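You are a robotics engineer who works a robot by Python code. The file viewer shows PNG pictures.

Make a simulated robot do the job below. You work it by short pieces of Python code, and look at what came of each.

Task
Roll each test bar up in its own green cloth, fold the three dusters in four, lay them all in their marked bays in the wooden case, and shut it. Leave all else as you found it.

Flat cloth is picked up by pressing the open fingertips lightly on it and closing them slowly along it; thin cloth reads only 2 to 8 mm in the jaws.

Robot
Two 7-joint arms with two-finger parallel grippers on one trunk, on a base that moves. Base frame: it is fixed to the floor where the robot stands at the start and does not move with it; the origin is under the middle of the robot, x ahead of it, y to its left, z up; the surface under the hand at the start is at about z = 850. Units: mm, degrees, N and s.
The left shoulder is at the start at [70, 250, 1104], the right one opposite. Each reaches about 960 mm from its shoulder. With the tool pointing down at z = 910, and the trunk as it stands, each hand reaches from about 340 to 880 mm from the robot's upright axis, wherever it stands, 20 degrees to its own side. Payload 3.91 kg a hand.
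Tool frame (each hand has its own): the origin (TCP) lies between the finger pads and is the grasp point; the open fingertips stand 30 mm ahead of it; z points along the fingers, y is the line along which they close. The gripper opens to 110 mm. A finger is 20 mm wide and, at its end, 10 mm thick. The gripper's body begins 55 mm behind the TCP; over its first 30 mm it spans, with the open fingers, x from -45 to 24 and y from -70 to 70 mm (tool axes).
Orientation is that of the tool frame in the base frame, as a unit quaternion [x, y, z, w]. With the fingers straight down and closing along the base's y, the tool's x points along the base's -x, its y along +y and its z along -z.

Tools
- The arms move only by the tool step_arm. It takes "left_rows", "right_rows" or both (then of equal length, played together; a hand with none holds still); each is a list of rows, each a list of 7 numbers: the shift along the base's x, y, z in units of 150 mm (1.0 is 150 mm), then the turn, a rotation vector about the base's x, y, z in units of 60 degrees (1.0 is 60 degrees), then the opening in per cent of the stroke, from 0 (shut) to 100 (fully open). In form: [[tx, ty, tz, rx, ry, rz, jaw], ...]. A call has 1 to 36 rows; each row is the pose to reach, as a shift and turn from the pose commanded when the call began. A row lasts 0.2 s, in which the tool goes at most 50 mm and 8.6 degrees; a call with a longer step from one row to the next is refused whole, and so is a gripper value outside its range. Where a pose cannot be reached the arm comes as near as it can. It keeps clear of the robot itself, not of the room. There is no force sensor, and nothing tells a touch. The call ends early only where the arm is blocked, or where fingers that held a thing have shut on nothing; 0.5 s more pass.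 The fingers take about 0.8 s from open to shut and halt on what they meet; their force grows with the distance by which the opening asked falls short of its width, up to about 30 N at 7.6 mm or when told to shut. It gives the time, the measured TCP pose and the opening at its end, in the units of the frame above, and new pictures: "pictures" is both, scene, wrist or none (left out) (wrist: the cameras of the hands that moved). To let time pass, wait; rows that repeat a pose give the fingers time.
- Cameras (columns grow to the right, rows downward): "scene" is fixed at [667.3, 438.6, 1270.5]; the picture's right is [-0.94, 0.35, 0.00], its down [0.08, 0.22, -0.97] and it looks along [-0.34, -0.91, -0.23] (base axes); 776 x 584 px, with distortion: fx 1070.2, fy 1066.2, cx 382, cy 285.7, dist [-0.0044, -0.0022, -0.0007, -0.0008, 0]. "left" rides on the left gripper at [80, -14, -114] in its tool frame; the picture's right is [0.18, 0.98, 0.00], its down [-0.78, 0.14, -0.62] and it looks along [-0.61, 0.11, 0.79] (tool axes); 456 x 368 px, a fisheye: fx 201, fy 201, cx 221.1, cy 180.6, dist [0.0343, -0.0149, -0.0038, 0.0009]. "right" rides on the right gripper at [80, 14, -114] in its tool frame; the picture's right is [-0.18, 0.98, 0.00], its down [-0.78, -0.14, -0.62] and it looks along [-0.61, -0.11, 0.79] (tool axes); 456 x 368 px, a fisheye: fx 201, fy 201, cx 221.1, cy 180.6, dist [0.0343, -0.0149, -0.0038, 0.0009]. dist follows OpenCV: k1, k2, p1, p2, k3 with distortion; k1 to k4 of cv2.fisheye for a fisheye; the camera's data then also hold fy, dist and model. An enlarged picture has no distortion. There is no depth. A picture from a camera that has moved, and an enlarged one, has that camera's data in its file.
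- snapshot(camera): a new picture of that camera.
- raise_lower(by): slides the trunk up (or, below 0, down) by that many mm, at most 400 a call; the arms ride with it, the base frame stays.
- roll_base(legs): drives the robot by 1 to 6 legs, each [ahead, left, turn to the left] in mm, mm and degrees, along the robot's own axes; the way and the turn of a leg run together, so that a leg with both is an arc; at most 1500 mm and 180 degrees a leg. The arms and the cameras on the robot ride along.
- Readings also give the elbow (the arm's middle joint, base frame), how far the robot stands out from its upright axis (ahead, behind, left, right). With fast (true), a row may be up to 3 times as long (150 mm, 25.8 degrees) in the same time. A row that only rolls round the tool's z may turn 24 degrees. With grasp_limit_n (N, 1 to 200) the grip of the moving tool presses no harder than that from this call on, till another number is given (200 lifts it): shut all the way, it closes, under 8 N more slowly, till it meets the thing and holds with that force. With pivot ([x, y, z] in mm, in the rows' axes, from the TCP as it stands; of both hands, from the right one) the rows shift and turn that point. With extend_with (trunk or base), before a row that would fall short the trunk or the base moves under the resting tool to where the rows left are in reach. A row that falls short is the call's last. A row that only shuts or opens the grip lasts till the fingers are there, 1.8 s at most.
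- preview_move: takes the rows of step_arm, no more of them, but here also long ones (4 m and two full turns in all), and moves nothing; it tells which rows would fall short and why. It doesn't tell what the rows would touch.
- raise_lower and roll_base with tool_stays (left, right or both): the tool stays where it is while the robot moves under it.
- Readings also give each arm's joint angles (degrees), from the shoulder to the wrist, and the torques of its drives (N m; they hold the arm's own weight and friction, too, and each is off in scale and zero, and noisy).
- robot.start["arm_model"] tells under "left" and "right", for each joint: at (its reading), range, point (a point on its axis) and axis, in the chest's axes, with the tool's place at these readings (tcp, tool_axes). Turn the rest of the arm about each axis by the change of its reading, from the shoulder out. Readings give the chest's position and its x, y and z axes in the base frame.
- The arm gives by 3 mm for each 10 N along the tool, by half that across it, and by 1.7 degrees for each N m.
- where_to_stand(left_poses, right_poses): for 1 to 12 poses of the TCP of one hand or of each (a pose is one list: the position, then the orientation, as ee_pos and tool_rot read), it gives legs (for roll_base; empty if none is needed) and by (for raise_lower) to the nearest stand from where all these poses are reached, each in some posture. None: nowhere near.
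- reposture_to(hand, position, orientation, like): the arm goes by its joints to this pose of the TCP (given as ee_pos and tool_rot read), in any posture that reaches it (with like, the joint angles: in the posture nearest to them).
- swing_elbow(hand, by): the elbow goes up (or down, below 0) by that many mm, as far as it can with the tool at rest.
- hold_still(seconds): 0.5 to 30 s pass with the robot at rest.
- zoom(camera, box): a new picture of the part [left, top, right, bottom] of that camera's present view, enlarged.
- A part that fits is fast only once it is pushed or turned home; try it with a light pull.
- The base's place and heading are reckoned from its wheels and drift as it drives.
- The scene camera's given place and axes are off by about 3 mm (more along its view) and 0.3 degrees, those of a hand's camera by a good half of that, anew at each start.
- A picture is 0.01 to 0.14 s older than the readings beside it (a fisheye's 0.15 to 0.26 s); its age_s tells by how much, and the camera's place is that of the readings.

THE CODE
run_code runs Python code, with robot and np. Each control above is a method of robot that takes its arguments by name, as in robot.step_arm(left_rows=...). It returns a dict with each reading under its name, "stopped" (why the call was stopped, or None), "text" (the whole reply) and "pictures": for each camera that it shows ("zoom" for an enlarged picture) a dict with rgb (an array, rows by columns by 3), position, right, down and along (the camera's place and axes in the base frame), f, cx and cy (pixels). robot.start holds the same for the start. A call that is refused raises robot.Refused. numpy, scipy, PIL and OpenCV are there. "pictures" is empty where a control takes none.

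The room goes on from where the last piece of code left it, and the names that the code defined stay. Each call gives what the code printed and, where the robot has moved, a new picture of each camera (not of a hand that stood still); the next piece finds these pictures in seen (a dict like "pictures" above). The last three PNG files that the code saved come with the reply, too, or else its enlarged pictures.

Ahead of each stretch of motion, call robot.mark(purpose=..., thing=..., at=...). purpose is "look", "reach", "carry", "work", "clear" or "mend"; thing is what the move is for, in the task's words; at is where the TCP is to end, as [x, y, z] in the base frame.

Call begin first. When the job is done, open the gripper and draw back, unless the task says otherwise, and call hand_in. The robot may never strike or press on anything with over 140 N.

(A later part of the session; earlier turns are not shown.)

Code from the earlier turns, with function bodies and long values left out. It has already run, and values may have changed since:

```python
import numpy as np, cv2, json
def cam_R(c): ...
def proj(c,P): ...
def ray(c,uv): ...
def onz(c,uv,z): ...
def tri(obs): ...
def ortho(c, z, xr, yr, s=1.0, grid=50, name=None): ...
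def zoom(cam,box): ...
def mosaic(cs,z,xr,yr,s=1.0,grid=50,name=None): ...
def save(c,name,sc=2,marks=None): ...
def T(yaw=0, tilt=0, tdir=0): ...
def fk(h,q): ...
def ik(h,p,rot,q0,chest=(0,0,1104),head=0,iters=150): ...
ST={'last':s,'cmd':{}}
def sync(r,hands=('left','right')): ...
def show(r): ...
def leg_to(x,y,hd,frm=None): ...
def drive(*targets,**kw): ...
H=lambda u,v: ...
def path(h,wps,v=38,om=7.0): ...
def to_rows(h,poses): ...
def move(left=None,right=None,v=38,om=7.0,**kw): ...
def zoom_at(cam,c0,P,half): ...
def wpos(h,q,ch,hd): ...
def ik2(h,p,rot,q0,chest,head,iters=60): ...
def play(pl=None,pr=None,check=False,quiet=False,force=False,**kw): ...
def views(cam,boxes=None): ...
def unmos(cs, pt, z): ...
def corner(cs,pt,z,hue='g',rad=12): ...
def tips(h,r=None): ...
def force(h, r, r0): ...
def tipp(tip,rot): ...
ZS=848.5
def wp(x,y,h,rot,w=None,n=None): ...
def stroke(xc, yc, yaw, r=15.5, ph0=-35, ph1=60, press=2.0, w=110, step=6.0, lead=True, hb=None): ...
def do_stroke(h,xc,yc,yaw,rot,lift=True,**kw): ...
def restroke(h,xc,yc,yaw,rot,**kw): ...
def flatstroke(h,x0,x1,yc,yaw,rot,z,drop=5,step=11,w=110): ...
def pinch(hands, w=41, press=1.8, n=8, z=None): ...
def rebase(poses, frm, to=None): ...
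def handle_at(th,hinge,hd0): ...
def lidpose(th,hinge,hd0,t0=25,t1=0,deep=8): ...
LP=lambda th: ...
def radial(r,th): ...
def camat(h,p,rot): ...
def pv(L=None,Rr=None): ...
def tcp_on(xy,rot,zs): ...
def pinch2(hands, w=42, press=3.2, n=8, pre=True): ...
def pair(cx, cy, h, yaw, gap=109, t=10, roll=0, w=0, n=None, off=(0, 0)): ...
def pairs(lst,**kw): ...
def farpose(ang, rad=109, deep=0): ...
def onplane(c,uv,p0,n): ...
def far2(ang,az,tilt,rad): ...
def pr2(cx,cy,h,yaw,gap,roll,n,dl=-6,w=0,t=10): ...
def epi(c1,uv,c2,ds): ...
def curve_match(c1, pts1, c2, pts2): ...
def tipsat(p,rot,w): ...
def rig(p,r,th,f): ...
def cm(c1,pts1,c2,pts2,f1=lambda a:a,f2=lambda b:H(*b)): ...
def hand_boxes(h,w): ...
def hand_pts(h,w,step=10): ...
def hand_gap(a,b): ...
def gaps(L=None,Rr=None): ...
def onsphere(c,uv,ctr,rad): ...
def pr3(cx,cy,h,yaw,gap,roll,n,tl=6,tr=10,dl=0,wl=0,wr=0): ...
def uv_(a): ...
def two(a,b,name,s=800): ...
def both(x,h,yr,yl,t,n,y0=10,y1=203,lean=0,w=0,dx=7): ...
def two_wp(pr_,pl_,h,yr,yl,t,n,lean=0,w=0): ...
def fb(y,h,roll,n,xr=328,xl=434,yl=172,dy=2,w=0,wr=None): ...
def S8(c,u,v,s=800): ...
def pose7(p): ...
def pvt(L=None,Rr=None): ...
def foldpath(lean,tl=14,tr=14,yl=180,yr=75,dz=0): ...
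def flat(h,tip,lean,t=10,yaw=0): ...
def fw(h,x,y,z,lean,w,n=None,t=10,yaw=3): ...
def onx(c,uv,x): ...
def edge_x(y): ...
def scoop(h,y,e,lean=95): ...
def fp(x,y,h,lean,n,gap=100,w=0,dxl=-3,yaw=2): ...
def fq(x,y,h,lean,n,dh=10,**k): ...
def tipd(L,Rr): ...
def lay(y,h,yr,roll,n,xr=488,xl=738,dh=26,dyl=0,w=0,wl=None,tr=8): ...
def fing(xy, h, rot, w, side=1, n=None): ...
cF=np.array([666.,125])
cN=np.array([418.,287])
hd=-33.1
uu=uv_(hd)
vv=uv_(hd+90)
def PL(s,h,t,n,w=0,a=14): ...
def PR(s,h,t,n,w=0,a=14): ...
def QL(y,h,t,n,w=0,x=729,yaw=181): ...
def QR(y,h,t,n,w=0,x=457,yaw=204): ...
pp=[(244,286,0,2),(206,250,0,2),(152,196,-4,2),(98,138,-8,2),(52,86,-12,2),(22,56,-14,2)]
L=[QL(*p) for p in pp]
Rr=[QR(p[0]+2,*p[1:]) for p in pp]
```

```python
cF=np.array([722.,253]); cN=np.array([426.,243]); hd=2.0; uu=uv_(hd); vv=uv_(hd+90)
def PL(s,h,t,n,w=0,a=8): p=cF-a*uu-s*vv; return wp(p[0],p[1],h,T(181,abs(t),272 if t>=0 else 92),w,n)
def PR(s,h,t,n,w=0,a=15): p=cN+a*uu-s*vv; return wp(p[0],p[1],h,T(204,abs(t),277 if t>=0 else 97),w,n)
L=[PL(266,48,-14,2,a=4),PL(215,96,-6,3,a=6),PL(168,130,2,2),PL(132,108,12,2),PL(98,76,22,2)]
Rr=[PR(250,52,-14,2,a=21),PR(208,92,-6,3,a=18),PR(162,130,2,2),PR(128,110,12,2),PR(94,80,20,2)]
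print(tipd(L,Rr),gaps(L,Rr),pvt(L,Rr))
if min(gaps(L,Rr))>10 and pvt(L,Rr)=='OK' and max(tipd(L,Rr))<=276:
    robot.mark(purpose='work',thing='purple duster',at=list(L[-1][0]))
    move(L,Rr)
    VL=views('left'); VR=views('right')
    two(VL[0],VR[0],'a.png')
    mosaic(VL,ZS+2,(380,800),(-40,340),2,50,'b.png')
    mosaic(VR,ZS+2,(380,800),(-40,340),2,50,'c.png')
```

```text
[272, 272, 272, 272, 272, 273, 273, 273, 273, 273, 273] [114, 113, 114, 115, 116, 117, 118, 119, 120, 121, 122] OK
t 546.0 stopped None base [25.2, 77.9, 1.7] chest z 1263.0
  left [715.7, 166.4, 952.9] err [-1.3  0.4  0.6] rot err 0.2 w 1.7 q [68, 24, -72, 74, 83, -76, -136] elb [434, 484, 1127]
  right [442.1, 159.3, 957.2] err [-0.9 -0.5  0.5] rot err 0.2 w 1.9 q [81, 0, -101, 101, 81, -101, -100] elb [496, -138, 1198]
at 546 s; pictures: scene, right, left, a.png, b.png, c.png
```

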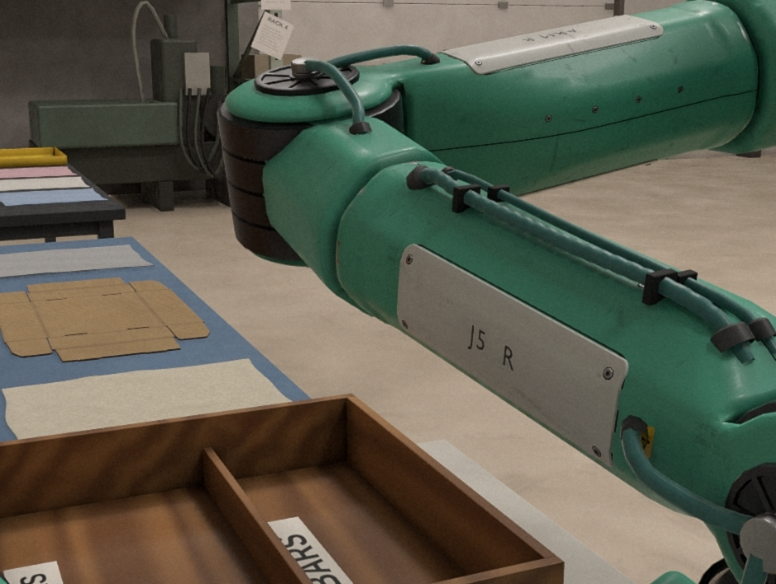

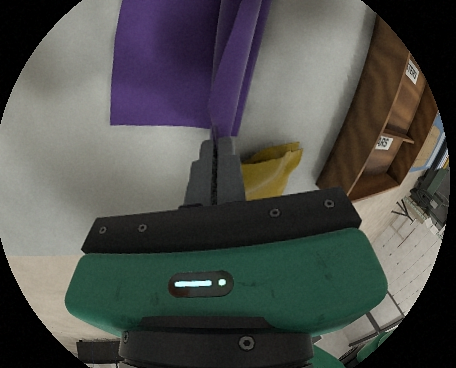

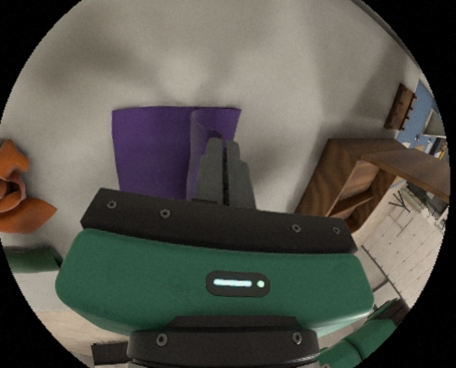

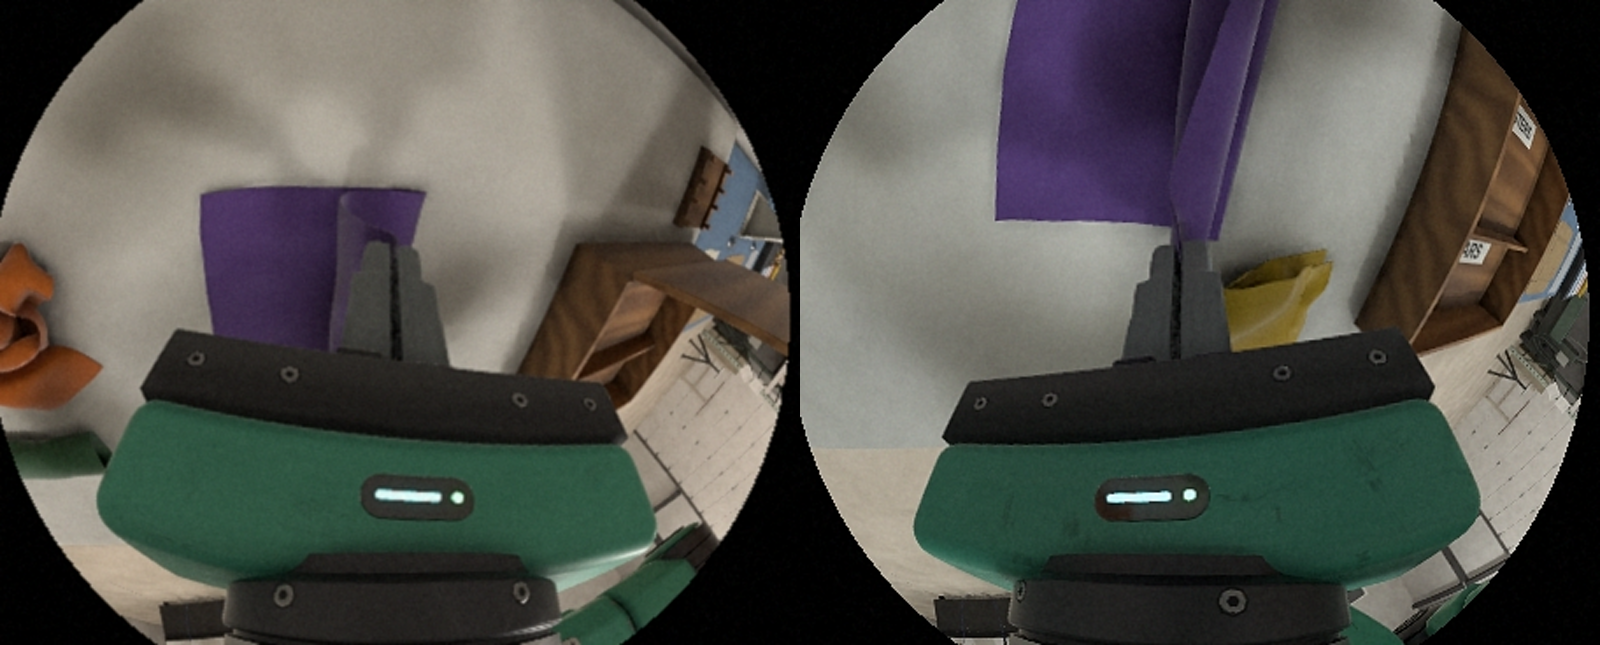

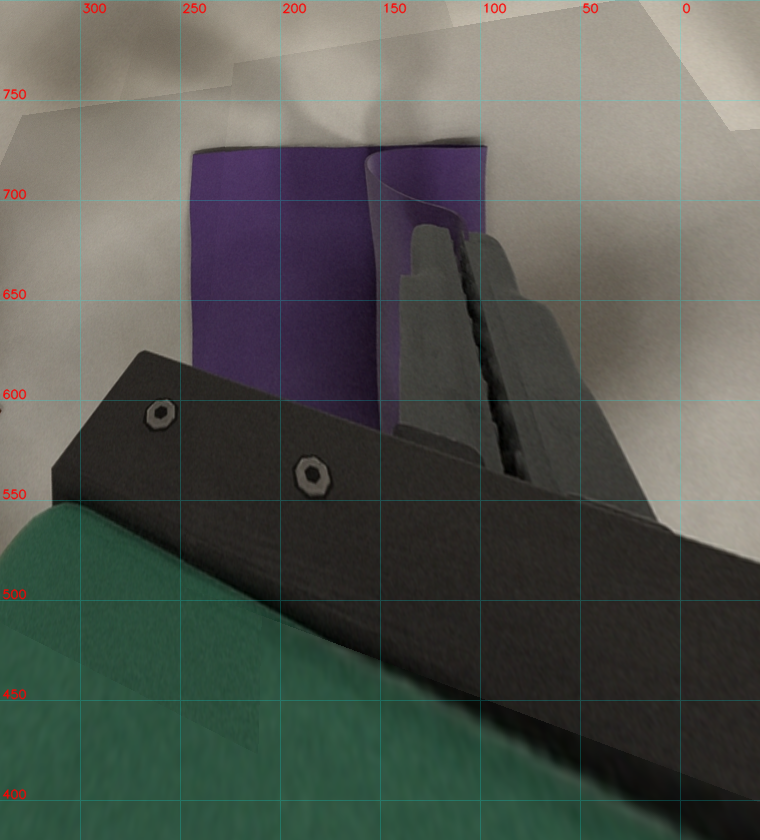

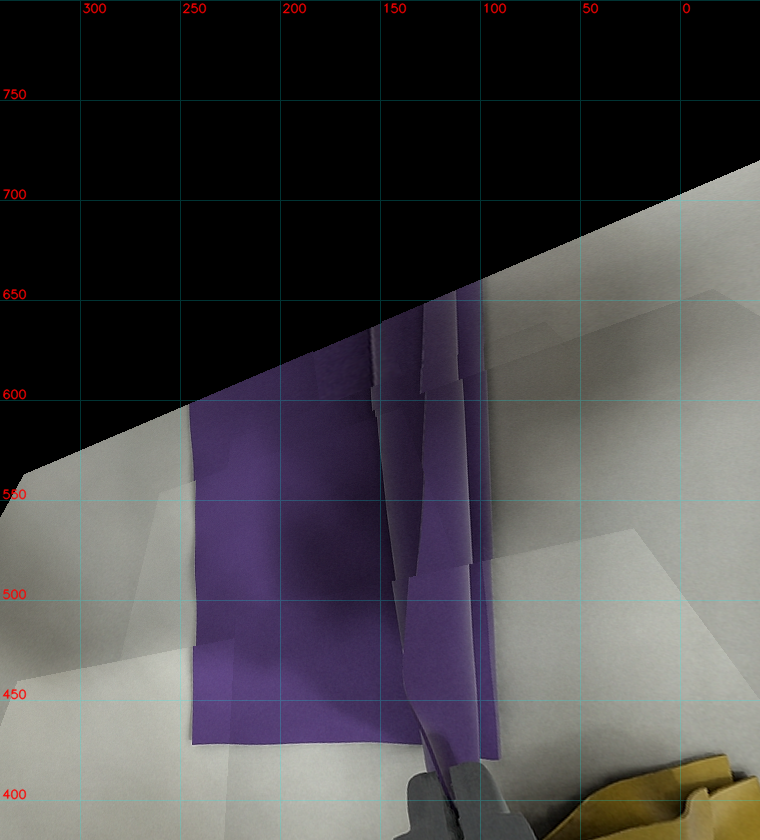

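```python
cF=np.array([724.,244]); cN=np.array([428.,244]); hd=0.0; uu=uv_(hd); vv=uv_(hd+90)
L=[PL(56,44,26,2),PL(30,24,28,2),PL(9,14,28,2)]
Rr=[PR(58,48,24,2),PR(32,26,26,2),PR(12,14,26,2)]
print(tipd(L,Rr),gaps(L,Rr),pvt(L,Rr))
if min(gaps(L,Rr))>10 and pvt(L,Rr)=='OK' and max(tipd(L,Rr))<=276:
    robot.mark(purpose='work',thing='purple duster',at=list(L[-1][0]))
    move(L,Rr)
    VL=views('left'); VR=views('right')
    two(VL[0],VR[0],'a.png')
    mosaic(VL,ZS+2,(380,800),(-40,340),2,50,'b.png')
    mosaic(VR,ZS+2,(380,800),(-40,340),2,50,'c.png')
```

```text
[273, 273, 273, 273, 273, 273] [122, 122, 123, 123, 123, 123] OK
t 548.0 stopped None base [25.2, 77.8, 1.8] chest z 1263.0
  left [714.7, 248.9, 889.5] err [-0.8 -0.2  0.5] rot err 0.5 w 1.7 q [60, 31, -68, 71, 87, -71, -149] elb [393, 530, 1093]
  right [440.5, 244.1, 889.6] err [-0.9 -1.   0.1] rot err 0.3 w 1.9 q [78, -16, -109, 78, 82, -99, -104] elb [467, -25, 1176]
at 548 s; pictures: scene, right, left, a.png, b.png, c.png
```

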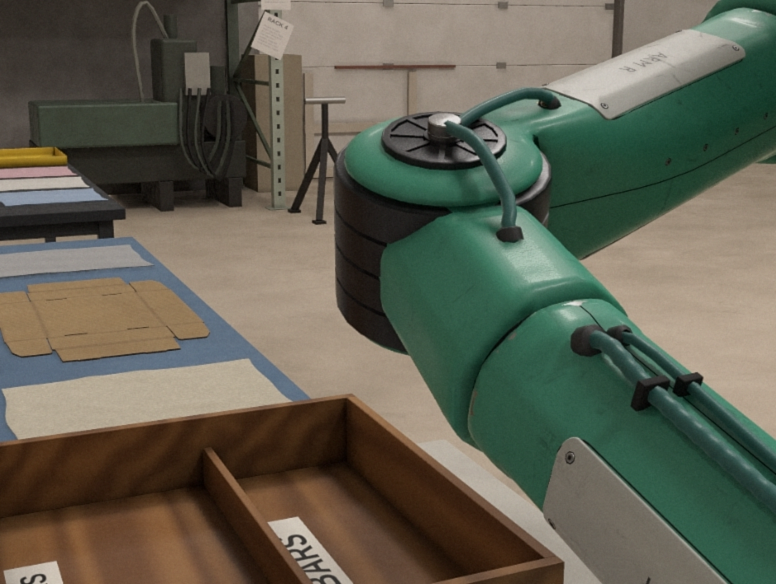

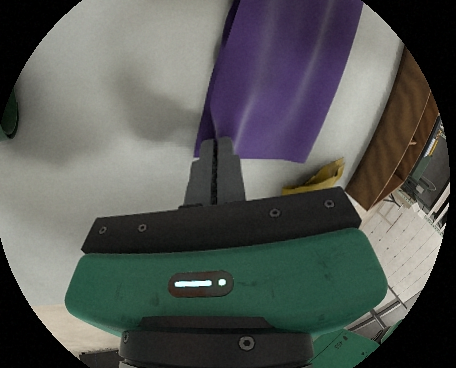

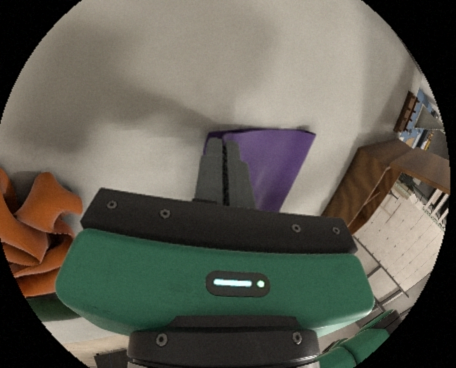

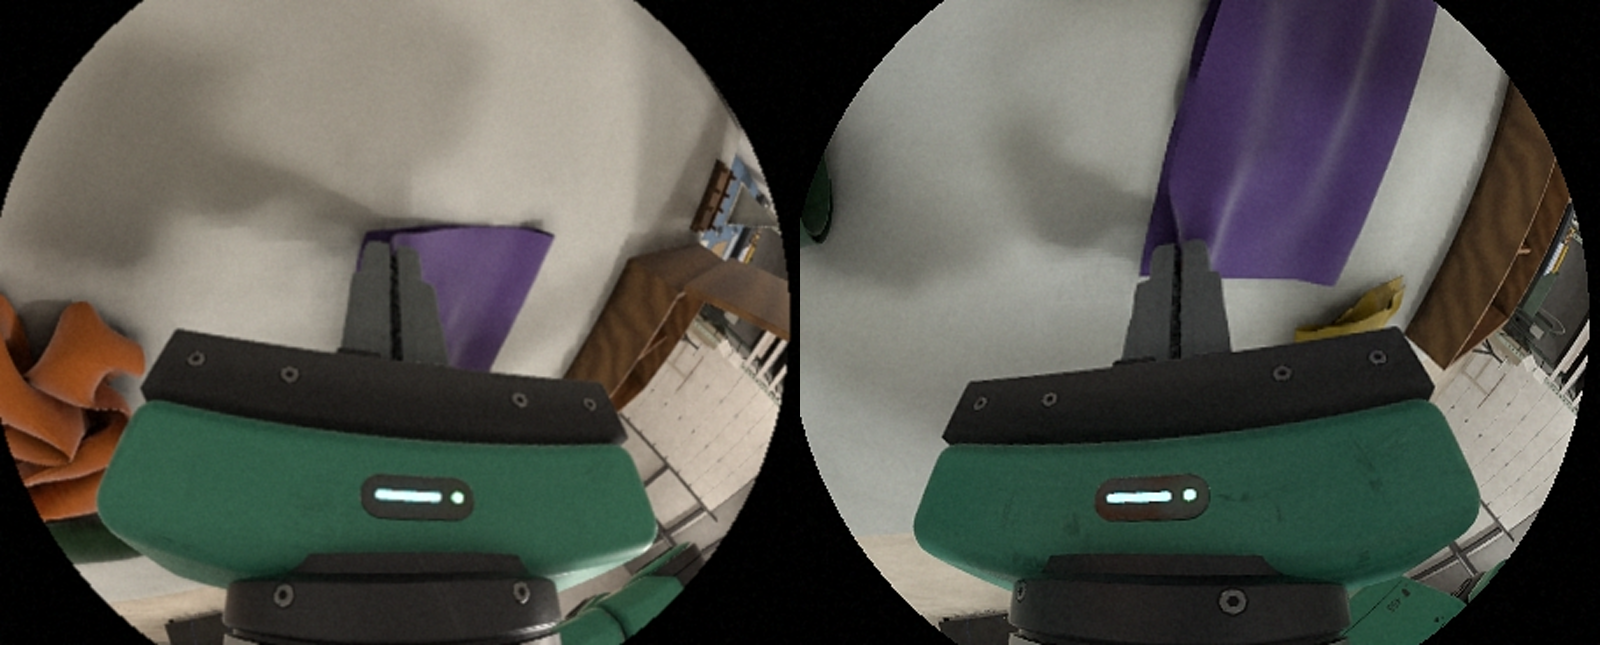

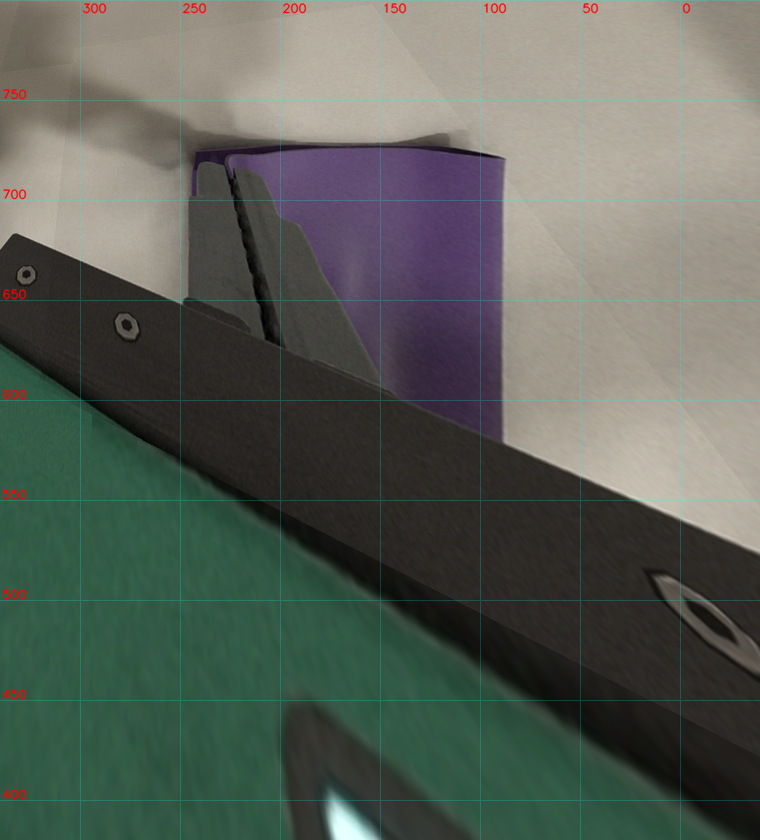

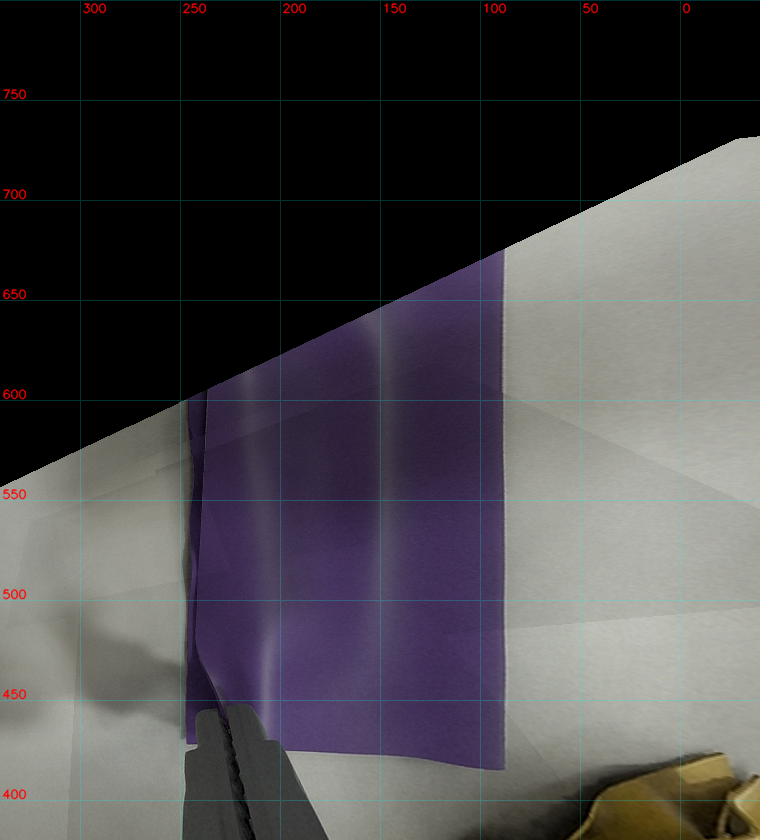

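```python
L=[PL(8,13,22,1,w=12),PL(-14,18,16,2,w=14),wp(700,232,58,T(190,6,272),10,3),wp(668,172,40,T(205,0,0),36,3)]
Rr=[PR(11,13,20,1,w=12),PR(-12,18,14,2,w=14),wp(455,232,58,T(180,4,277),10,3),wp(500,172,40,T(160,0,0),36,3)]
print(gaps(L,Rr),pvt(L,Rr))
print(ST['last']['left_joint angles'],ST['last']['right_joint angles'])
print(robot.start['arm_model']['left'])
```

```text
[121, 121, 120, 115, 105, 95, 79, 50, 28, 29] OK
[60.0, 30.7, -68.3, 71.0, 87.3, -70.6, -149.3] [77.6, -16.5, -109.0, 78.4, 82.2, -98.6, -104.3]
{'at': [133.64, 4.19, -108.05, 64.9, -45.21, 97.69, -122.75], 'range': [[-66.0, 170.0], [-23.0, 147.0], [-147.0, 147.0], [2.0, 144.0], [-164.0, 164.0], [-115.0, 115.0], [-172.0, 172.0]], 'point': [[67.0, 176.4, 0.2], [67.0, 252.0, 0.1], [153.3, 260.9, 82.9], [360.2, 262.8, 272.7], [435.5, 174.2, 302.7], [572.6, -34.0, 336.7], [572.7, -34.0, 281.7]], 'axis': [[0.0, -1.0, 0.0018], [-0.6922, 0.0013, 0.7217], [-0.7198, -0.0744, -0.6902], [0.6417, 0.3078, -0.7025], [-0.545, 0.8274, -0.1354], [0.835, 0.5502, 0.001], [-0.0017, 0.0007, 1.0]], 'slides': [False, False, False, False, False, False, False], 'tcp': [572.9, -34.1, 146.7], 'tool_axes': [[-0.9999, -0.0111, -0.0017], [-0.0111, 0.9999, -0.0007], [0.0017, -0.0007, -1.0]]}
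at 548 s; pictures: scene
```

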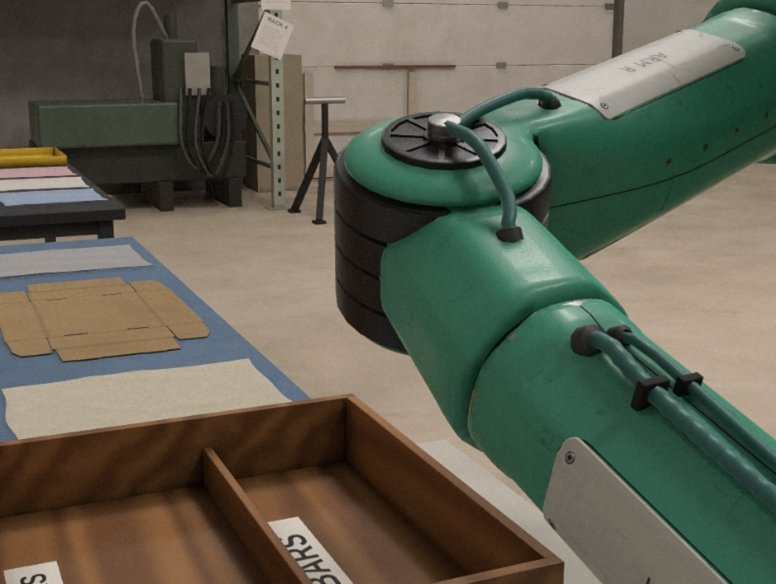

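```python
L=[PL(8,13,22,1,w=12),PL(-14,18,16,2,w=14),wp(708,248,58,T(205,4,272),24,3),wp(690,215,52,T(250,0,0),44,4),wp(684,205,26,T(270,0,0),46,3)]
Rr=[PR(11,13,20,1,w=12),PR(-12,18,14,2,w=14),wp(452,248,58,T(175,4,277),24,3),wp(495,215,52,T(115,0,0),50,4),wp(512,205,26,T(90,0,0),54,3)]
print(gaps(L,Rr),pvt(L,Rr))
if min(gaps(L,Rr))>10 and pvt(L,Rr)=='OK':
    robot.mark(purpose='reach',thing='purple duster',at=list(L[-1][0]))
    move(L,Rr)
    VL=views('left'); VR=views('right')
    two(VL[0],VR[0],'a.png')
    mosaic(VL,ZS+2,(380,800),(-40,340),2,50,'b.png')
    mosaic(VR,ZS+2,(380,800),(-40,340),2,50,'c.png')
```

```text
[121, 121, 120, 116, 110, 106, 100, 93, 86, 81, 78, 79, 78, 66, 52, 42, 36, 32, 29, 28] OK
t 553.1 stopped None base [25.2, 77.9, 1.8] chest z 1264.0
  left [683.8, 204.8, 904.5] err [-0.2 -0.2  0. ] rot err 0.4 w 46.7 q [65, 22, -75, 77, 66, -90, -40] elb [429, 476, 1109]
  right [511.1, 204.5, 904.7] err [-0.9 -0.5  0.2] rot err 0.4 w 52.8 q [70, 4, -92, 90, 70, -86, -1] elb [479, -164, 1127]
at 553 s; pictures: scene, right, left, a.png, b.png, c.png
```

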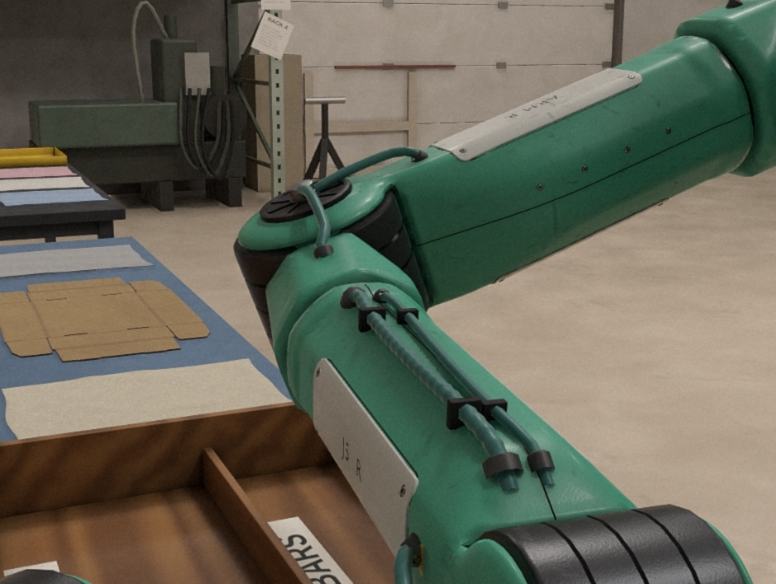

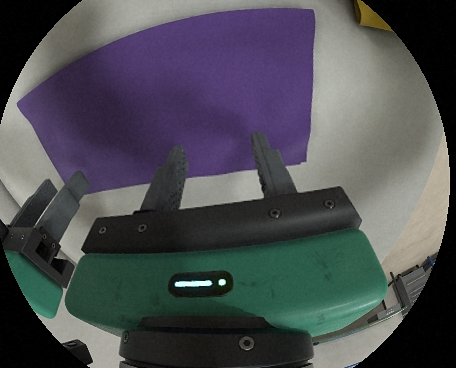

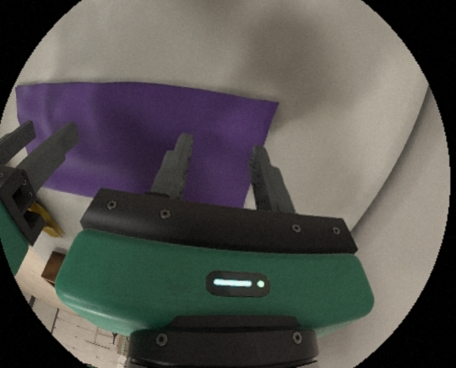

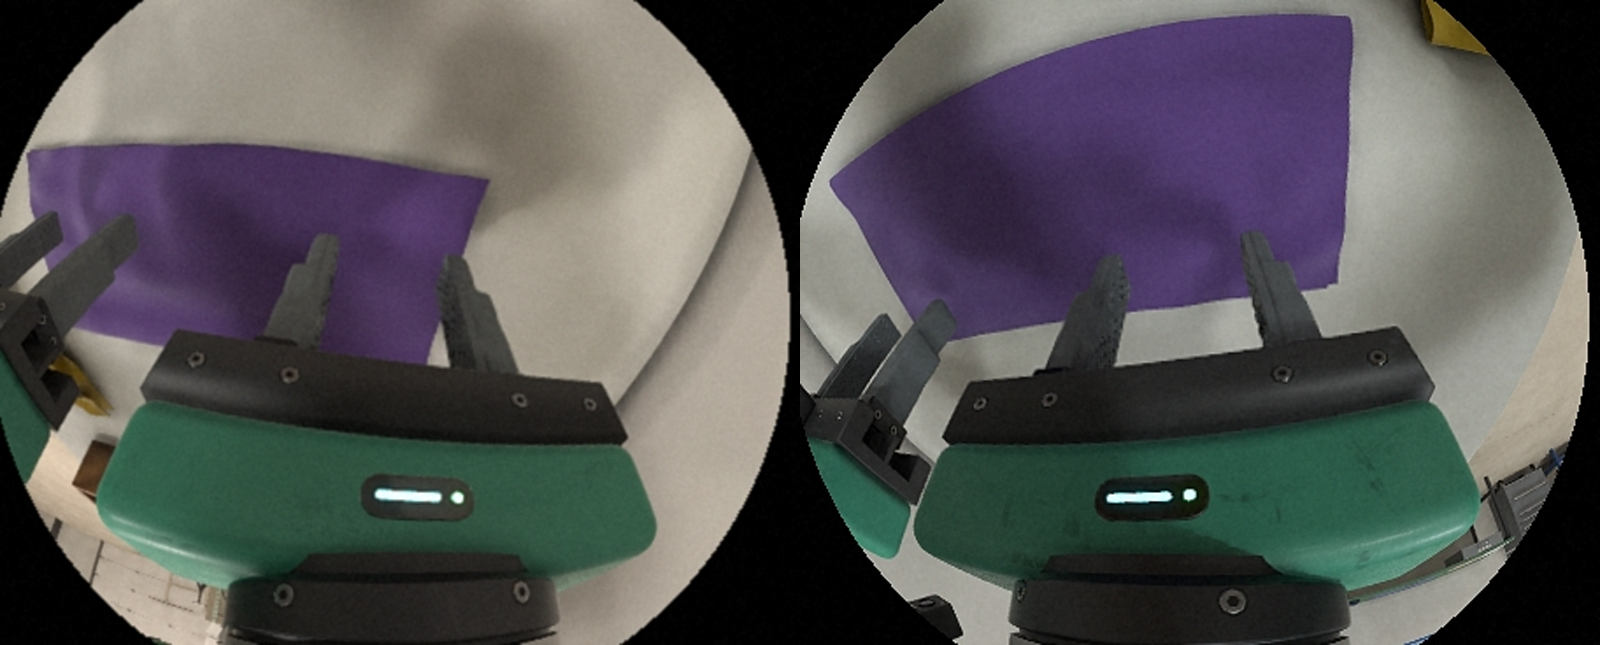

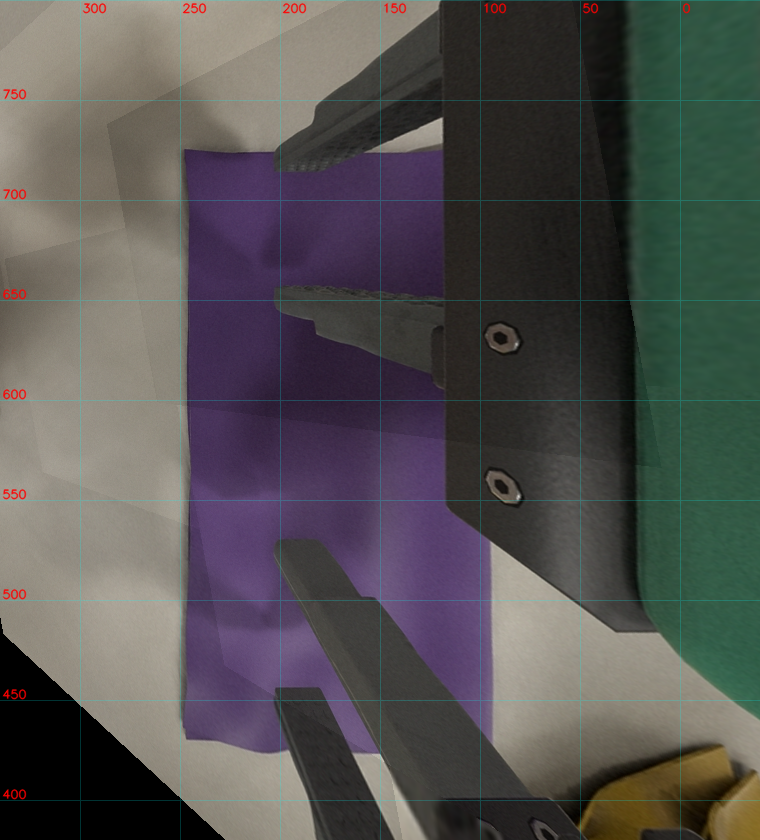

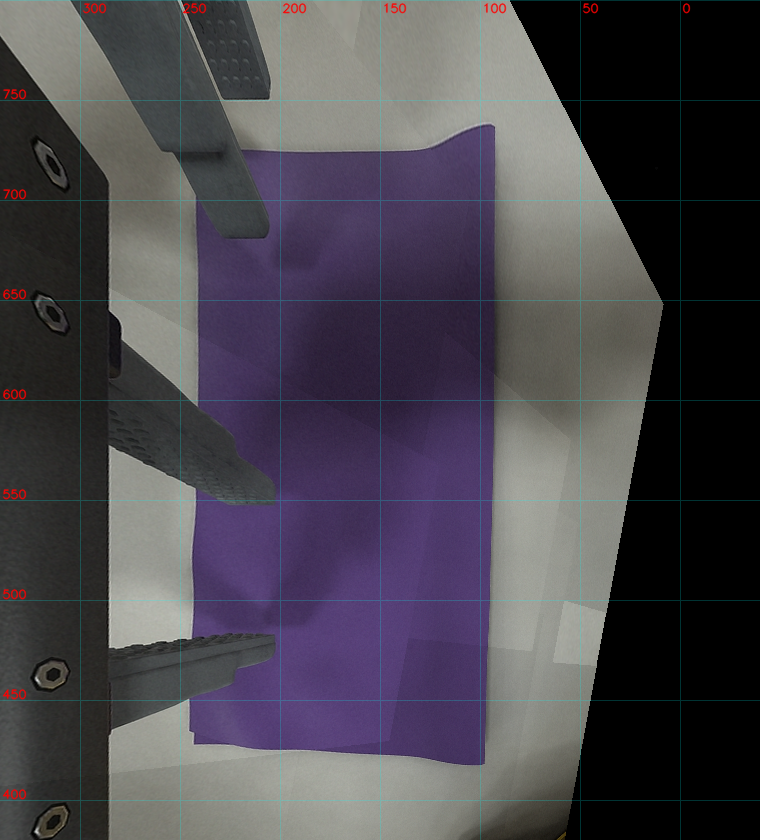

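```python
robot.mark(purpose='work',thing='purple duster',at=[410,295,879])
r0=ST['last']
r=move([([684,205,885],None,46,2),([684,205,878.6],None,46,2)],[([512,205,886],None,54,2),([512,205,879.4],None,54,2)])
print(force('left',r,r0),force('right',r,r0))
r=drive((-45,148,1.8),(-247,168,1.8))
VL=views('left'); VR=views('right')
two(VL[0],VR[0],'a.png')
mosaic(VL,ZS+2,(120,560),(140,520),2,50,'b.png')
mosaic(VR,ZS+2,(100,520),(40,420),2,50,'c.png')
```

```text
t 554.4 stopped None base [25.2, 77.9, 1.8] chest z 1263.6
  left [683.6, 204.2, 878.6] err [-0.4 -0.8  0. ] rot err 0.4 w 46.7 q [63, 22, -76, 75, 65, -87, -41] elb [426, 472, 1098]
  right [510.8, 204.2, 880.4] err [-1.2 -0.8  1. ] rot err 0.2 w 52.8 q [69, 4, -94, 88, 69, -84, -2] elb [476, -163, 1119]
[ 1.4 -1.1 -0.7] [ 0.3 -2.   3.6]
t 557.1 stopped None base [-250.2, 174.3, 1.3] chest z 1263.5
  left [409.9, 293.9, 878.5] err [0. 0. 0.] rot err 0.0 w 46.0 q [63, 22, -76, 75, 65, -87, -41] elb [154, 562, 1098]
  right [237.8, 294.3, 880.5] err [0. 0. 0.] rot err 0.0 w 52.8 q [69, 4, -94, 88, 69, -84, -2] elb [201, -73, 1119]
at 557 s; pictures: scene, right, left, a.png, b.png, c.png
```

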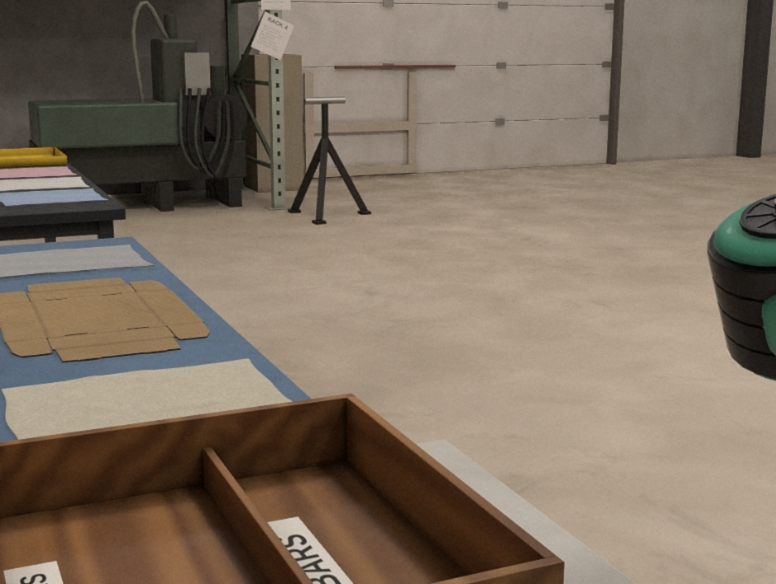

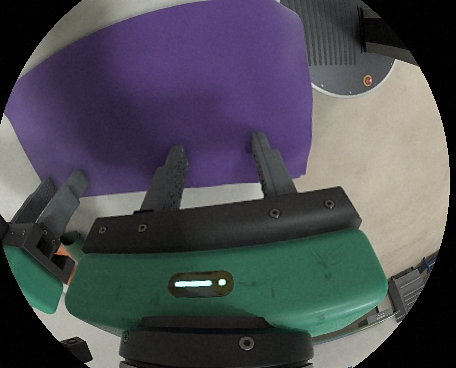

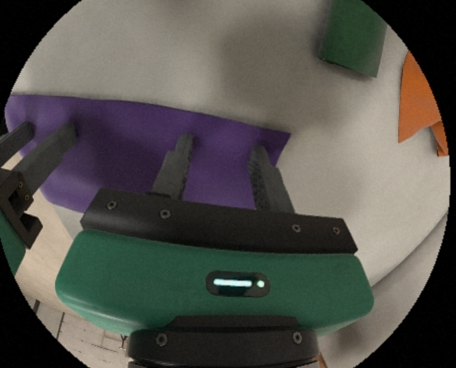

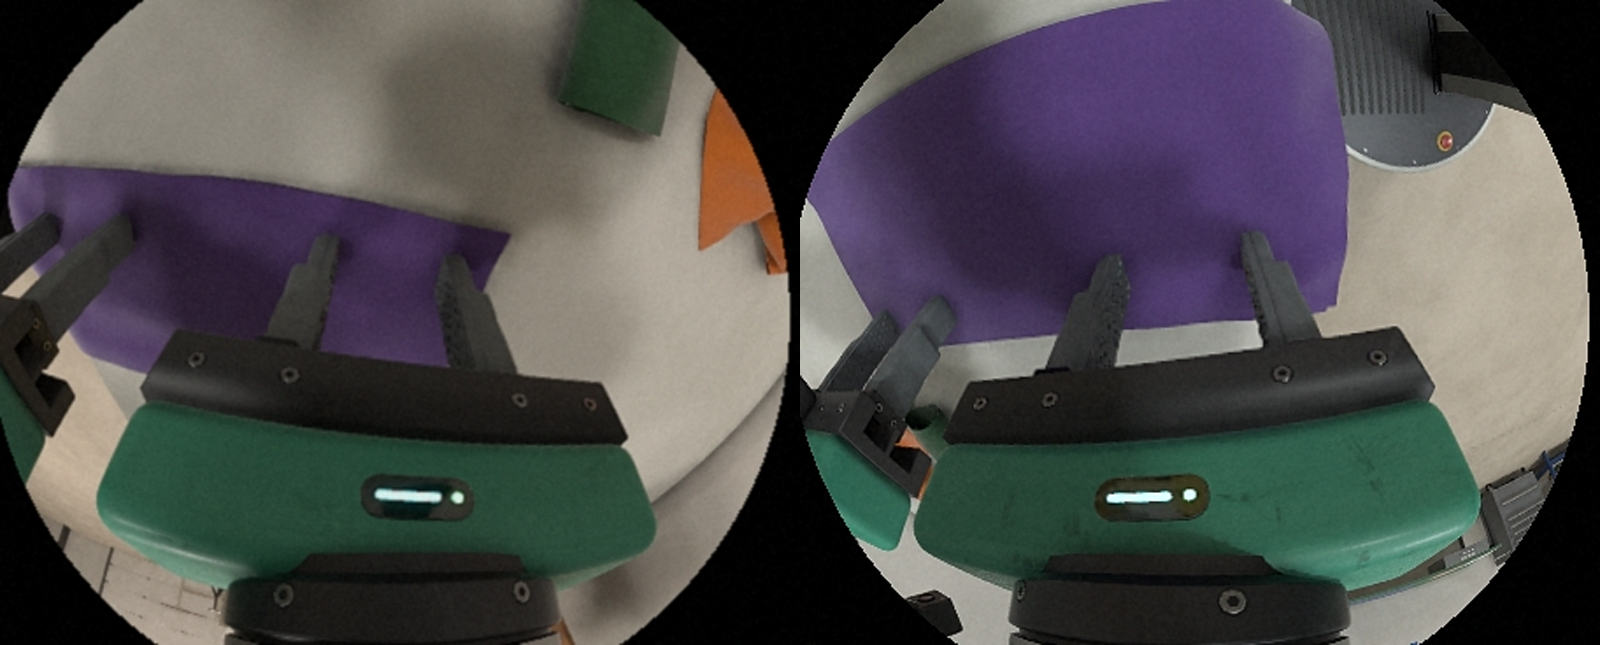

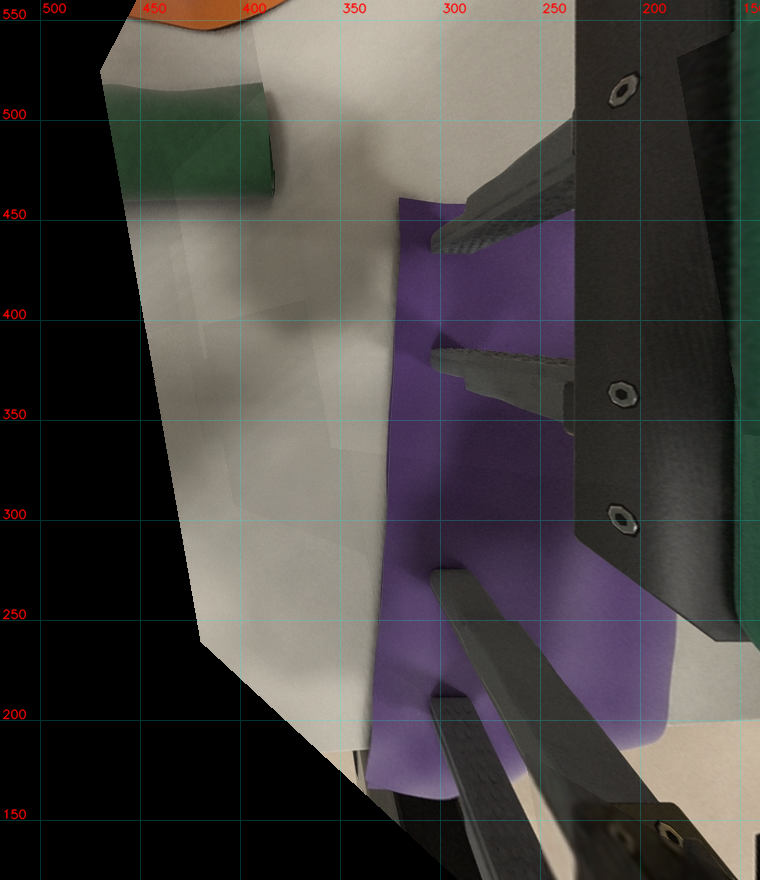

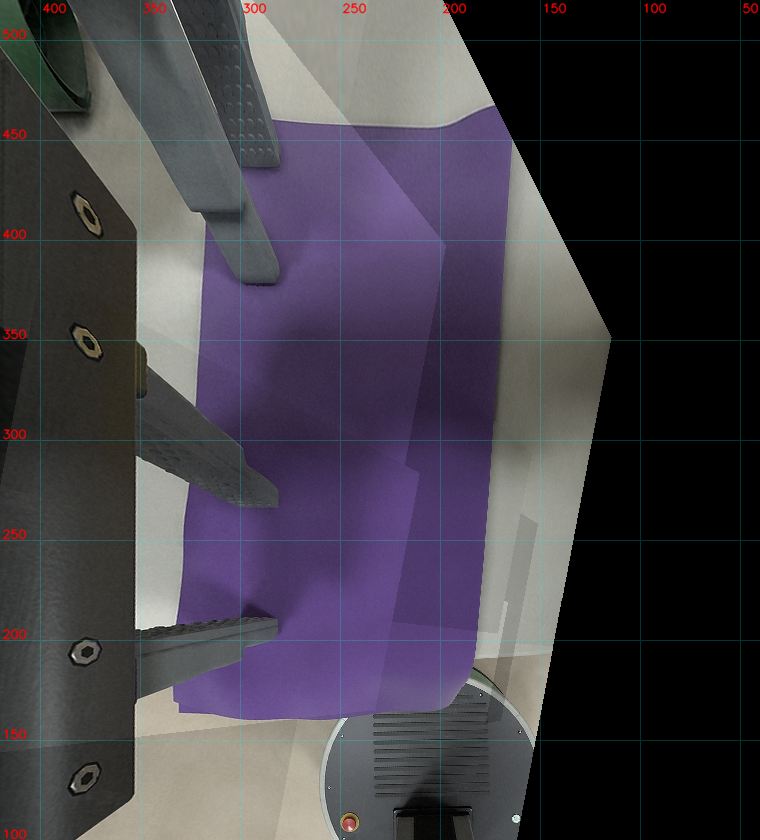

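```python
robot.mark(purpose='work',thing='purple duster',at=[396,430,878])
r0=ST['last']
r=move([([410,293.9,877.8],None,46,1),([397,310,877.8],None,46,2)],[([237.8,294.3,879.6],None,54,1),([225,296,879.6],None,54,2)])
r=drive((-250,294,1.5))
VL=views('left'); VR=views('right')
two(VL[0],VR[0],'a.png')
mosaic(VL,ZS+2,(120,560),(240,620),2,50,'b.png')
mosaic(VR,ZS+2,(100,520),(140,520),2,50,'c.png')
```

```text
t 558.2 stopped None base [-250.2, 174.3, 1.3] chest z 1263.5
  left [397.4, 309.7, 878.0] err [ 0.4 -0.3  0.2] rot err 0.1 w 46.0 q [62, 25, -75, 79, 65, -87, -40] elb [144, 582, 1096]
  right [226.2, 295.8, 880.5] err [ 1.2 -0.2  0.9] rot err 0.2 w 52.8 q [69, 4, -95, 90, 68, -84, 0] elb [200, -72, 1117]
t 559.9 stopped None base [-242.2, 289.8, 1.3] chest z 1263.5
  left [395.8, 436.0, 878.1] err [0. 0. 0.] rot err 0.0 w 46.0 q [62, 25, -75, 79, 65, -87, -40] elb [140, 706, 1096]
  right [224.7, 420.9, 880.6] err [0. 0. 0.] rot err 0.0 w 52.8 q [69, 4, -95, 90, 68, -84, 0] elb [202, 52, 1117]
at 560 s; pictures: scene, right, left, a.png, b.png, c.png
```

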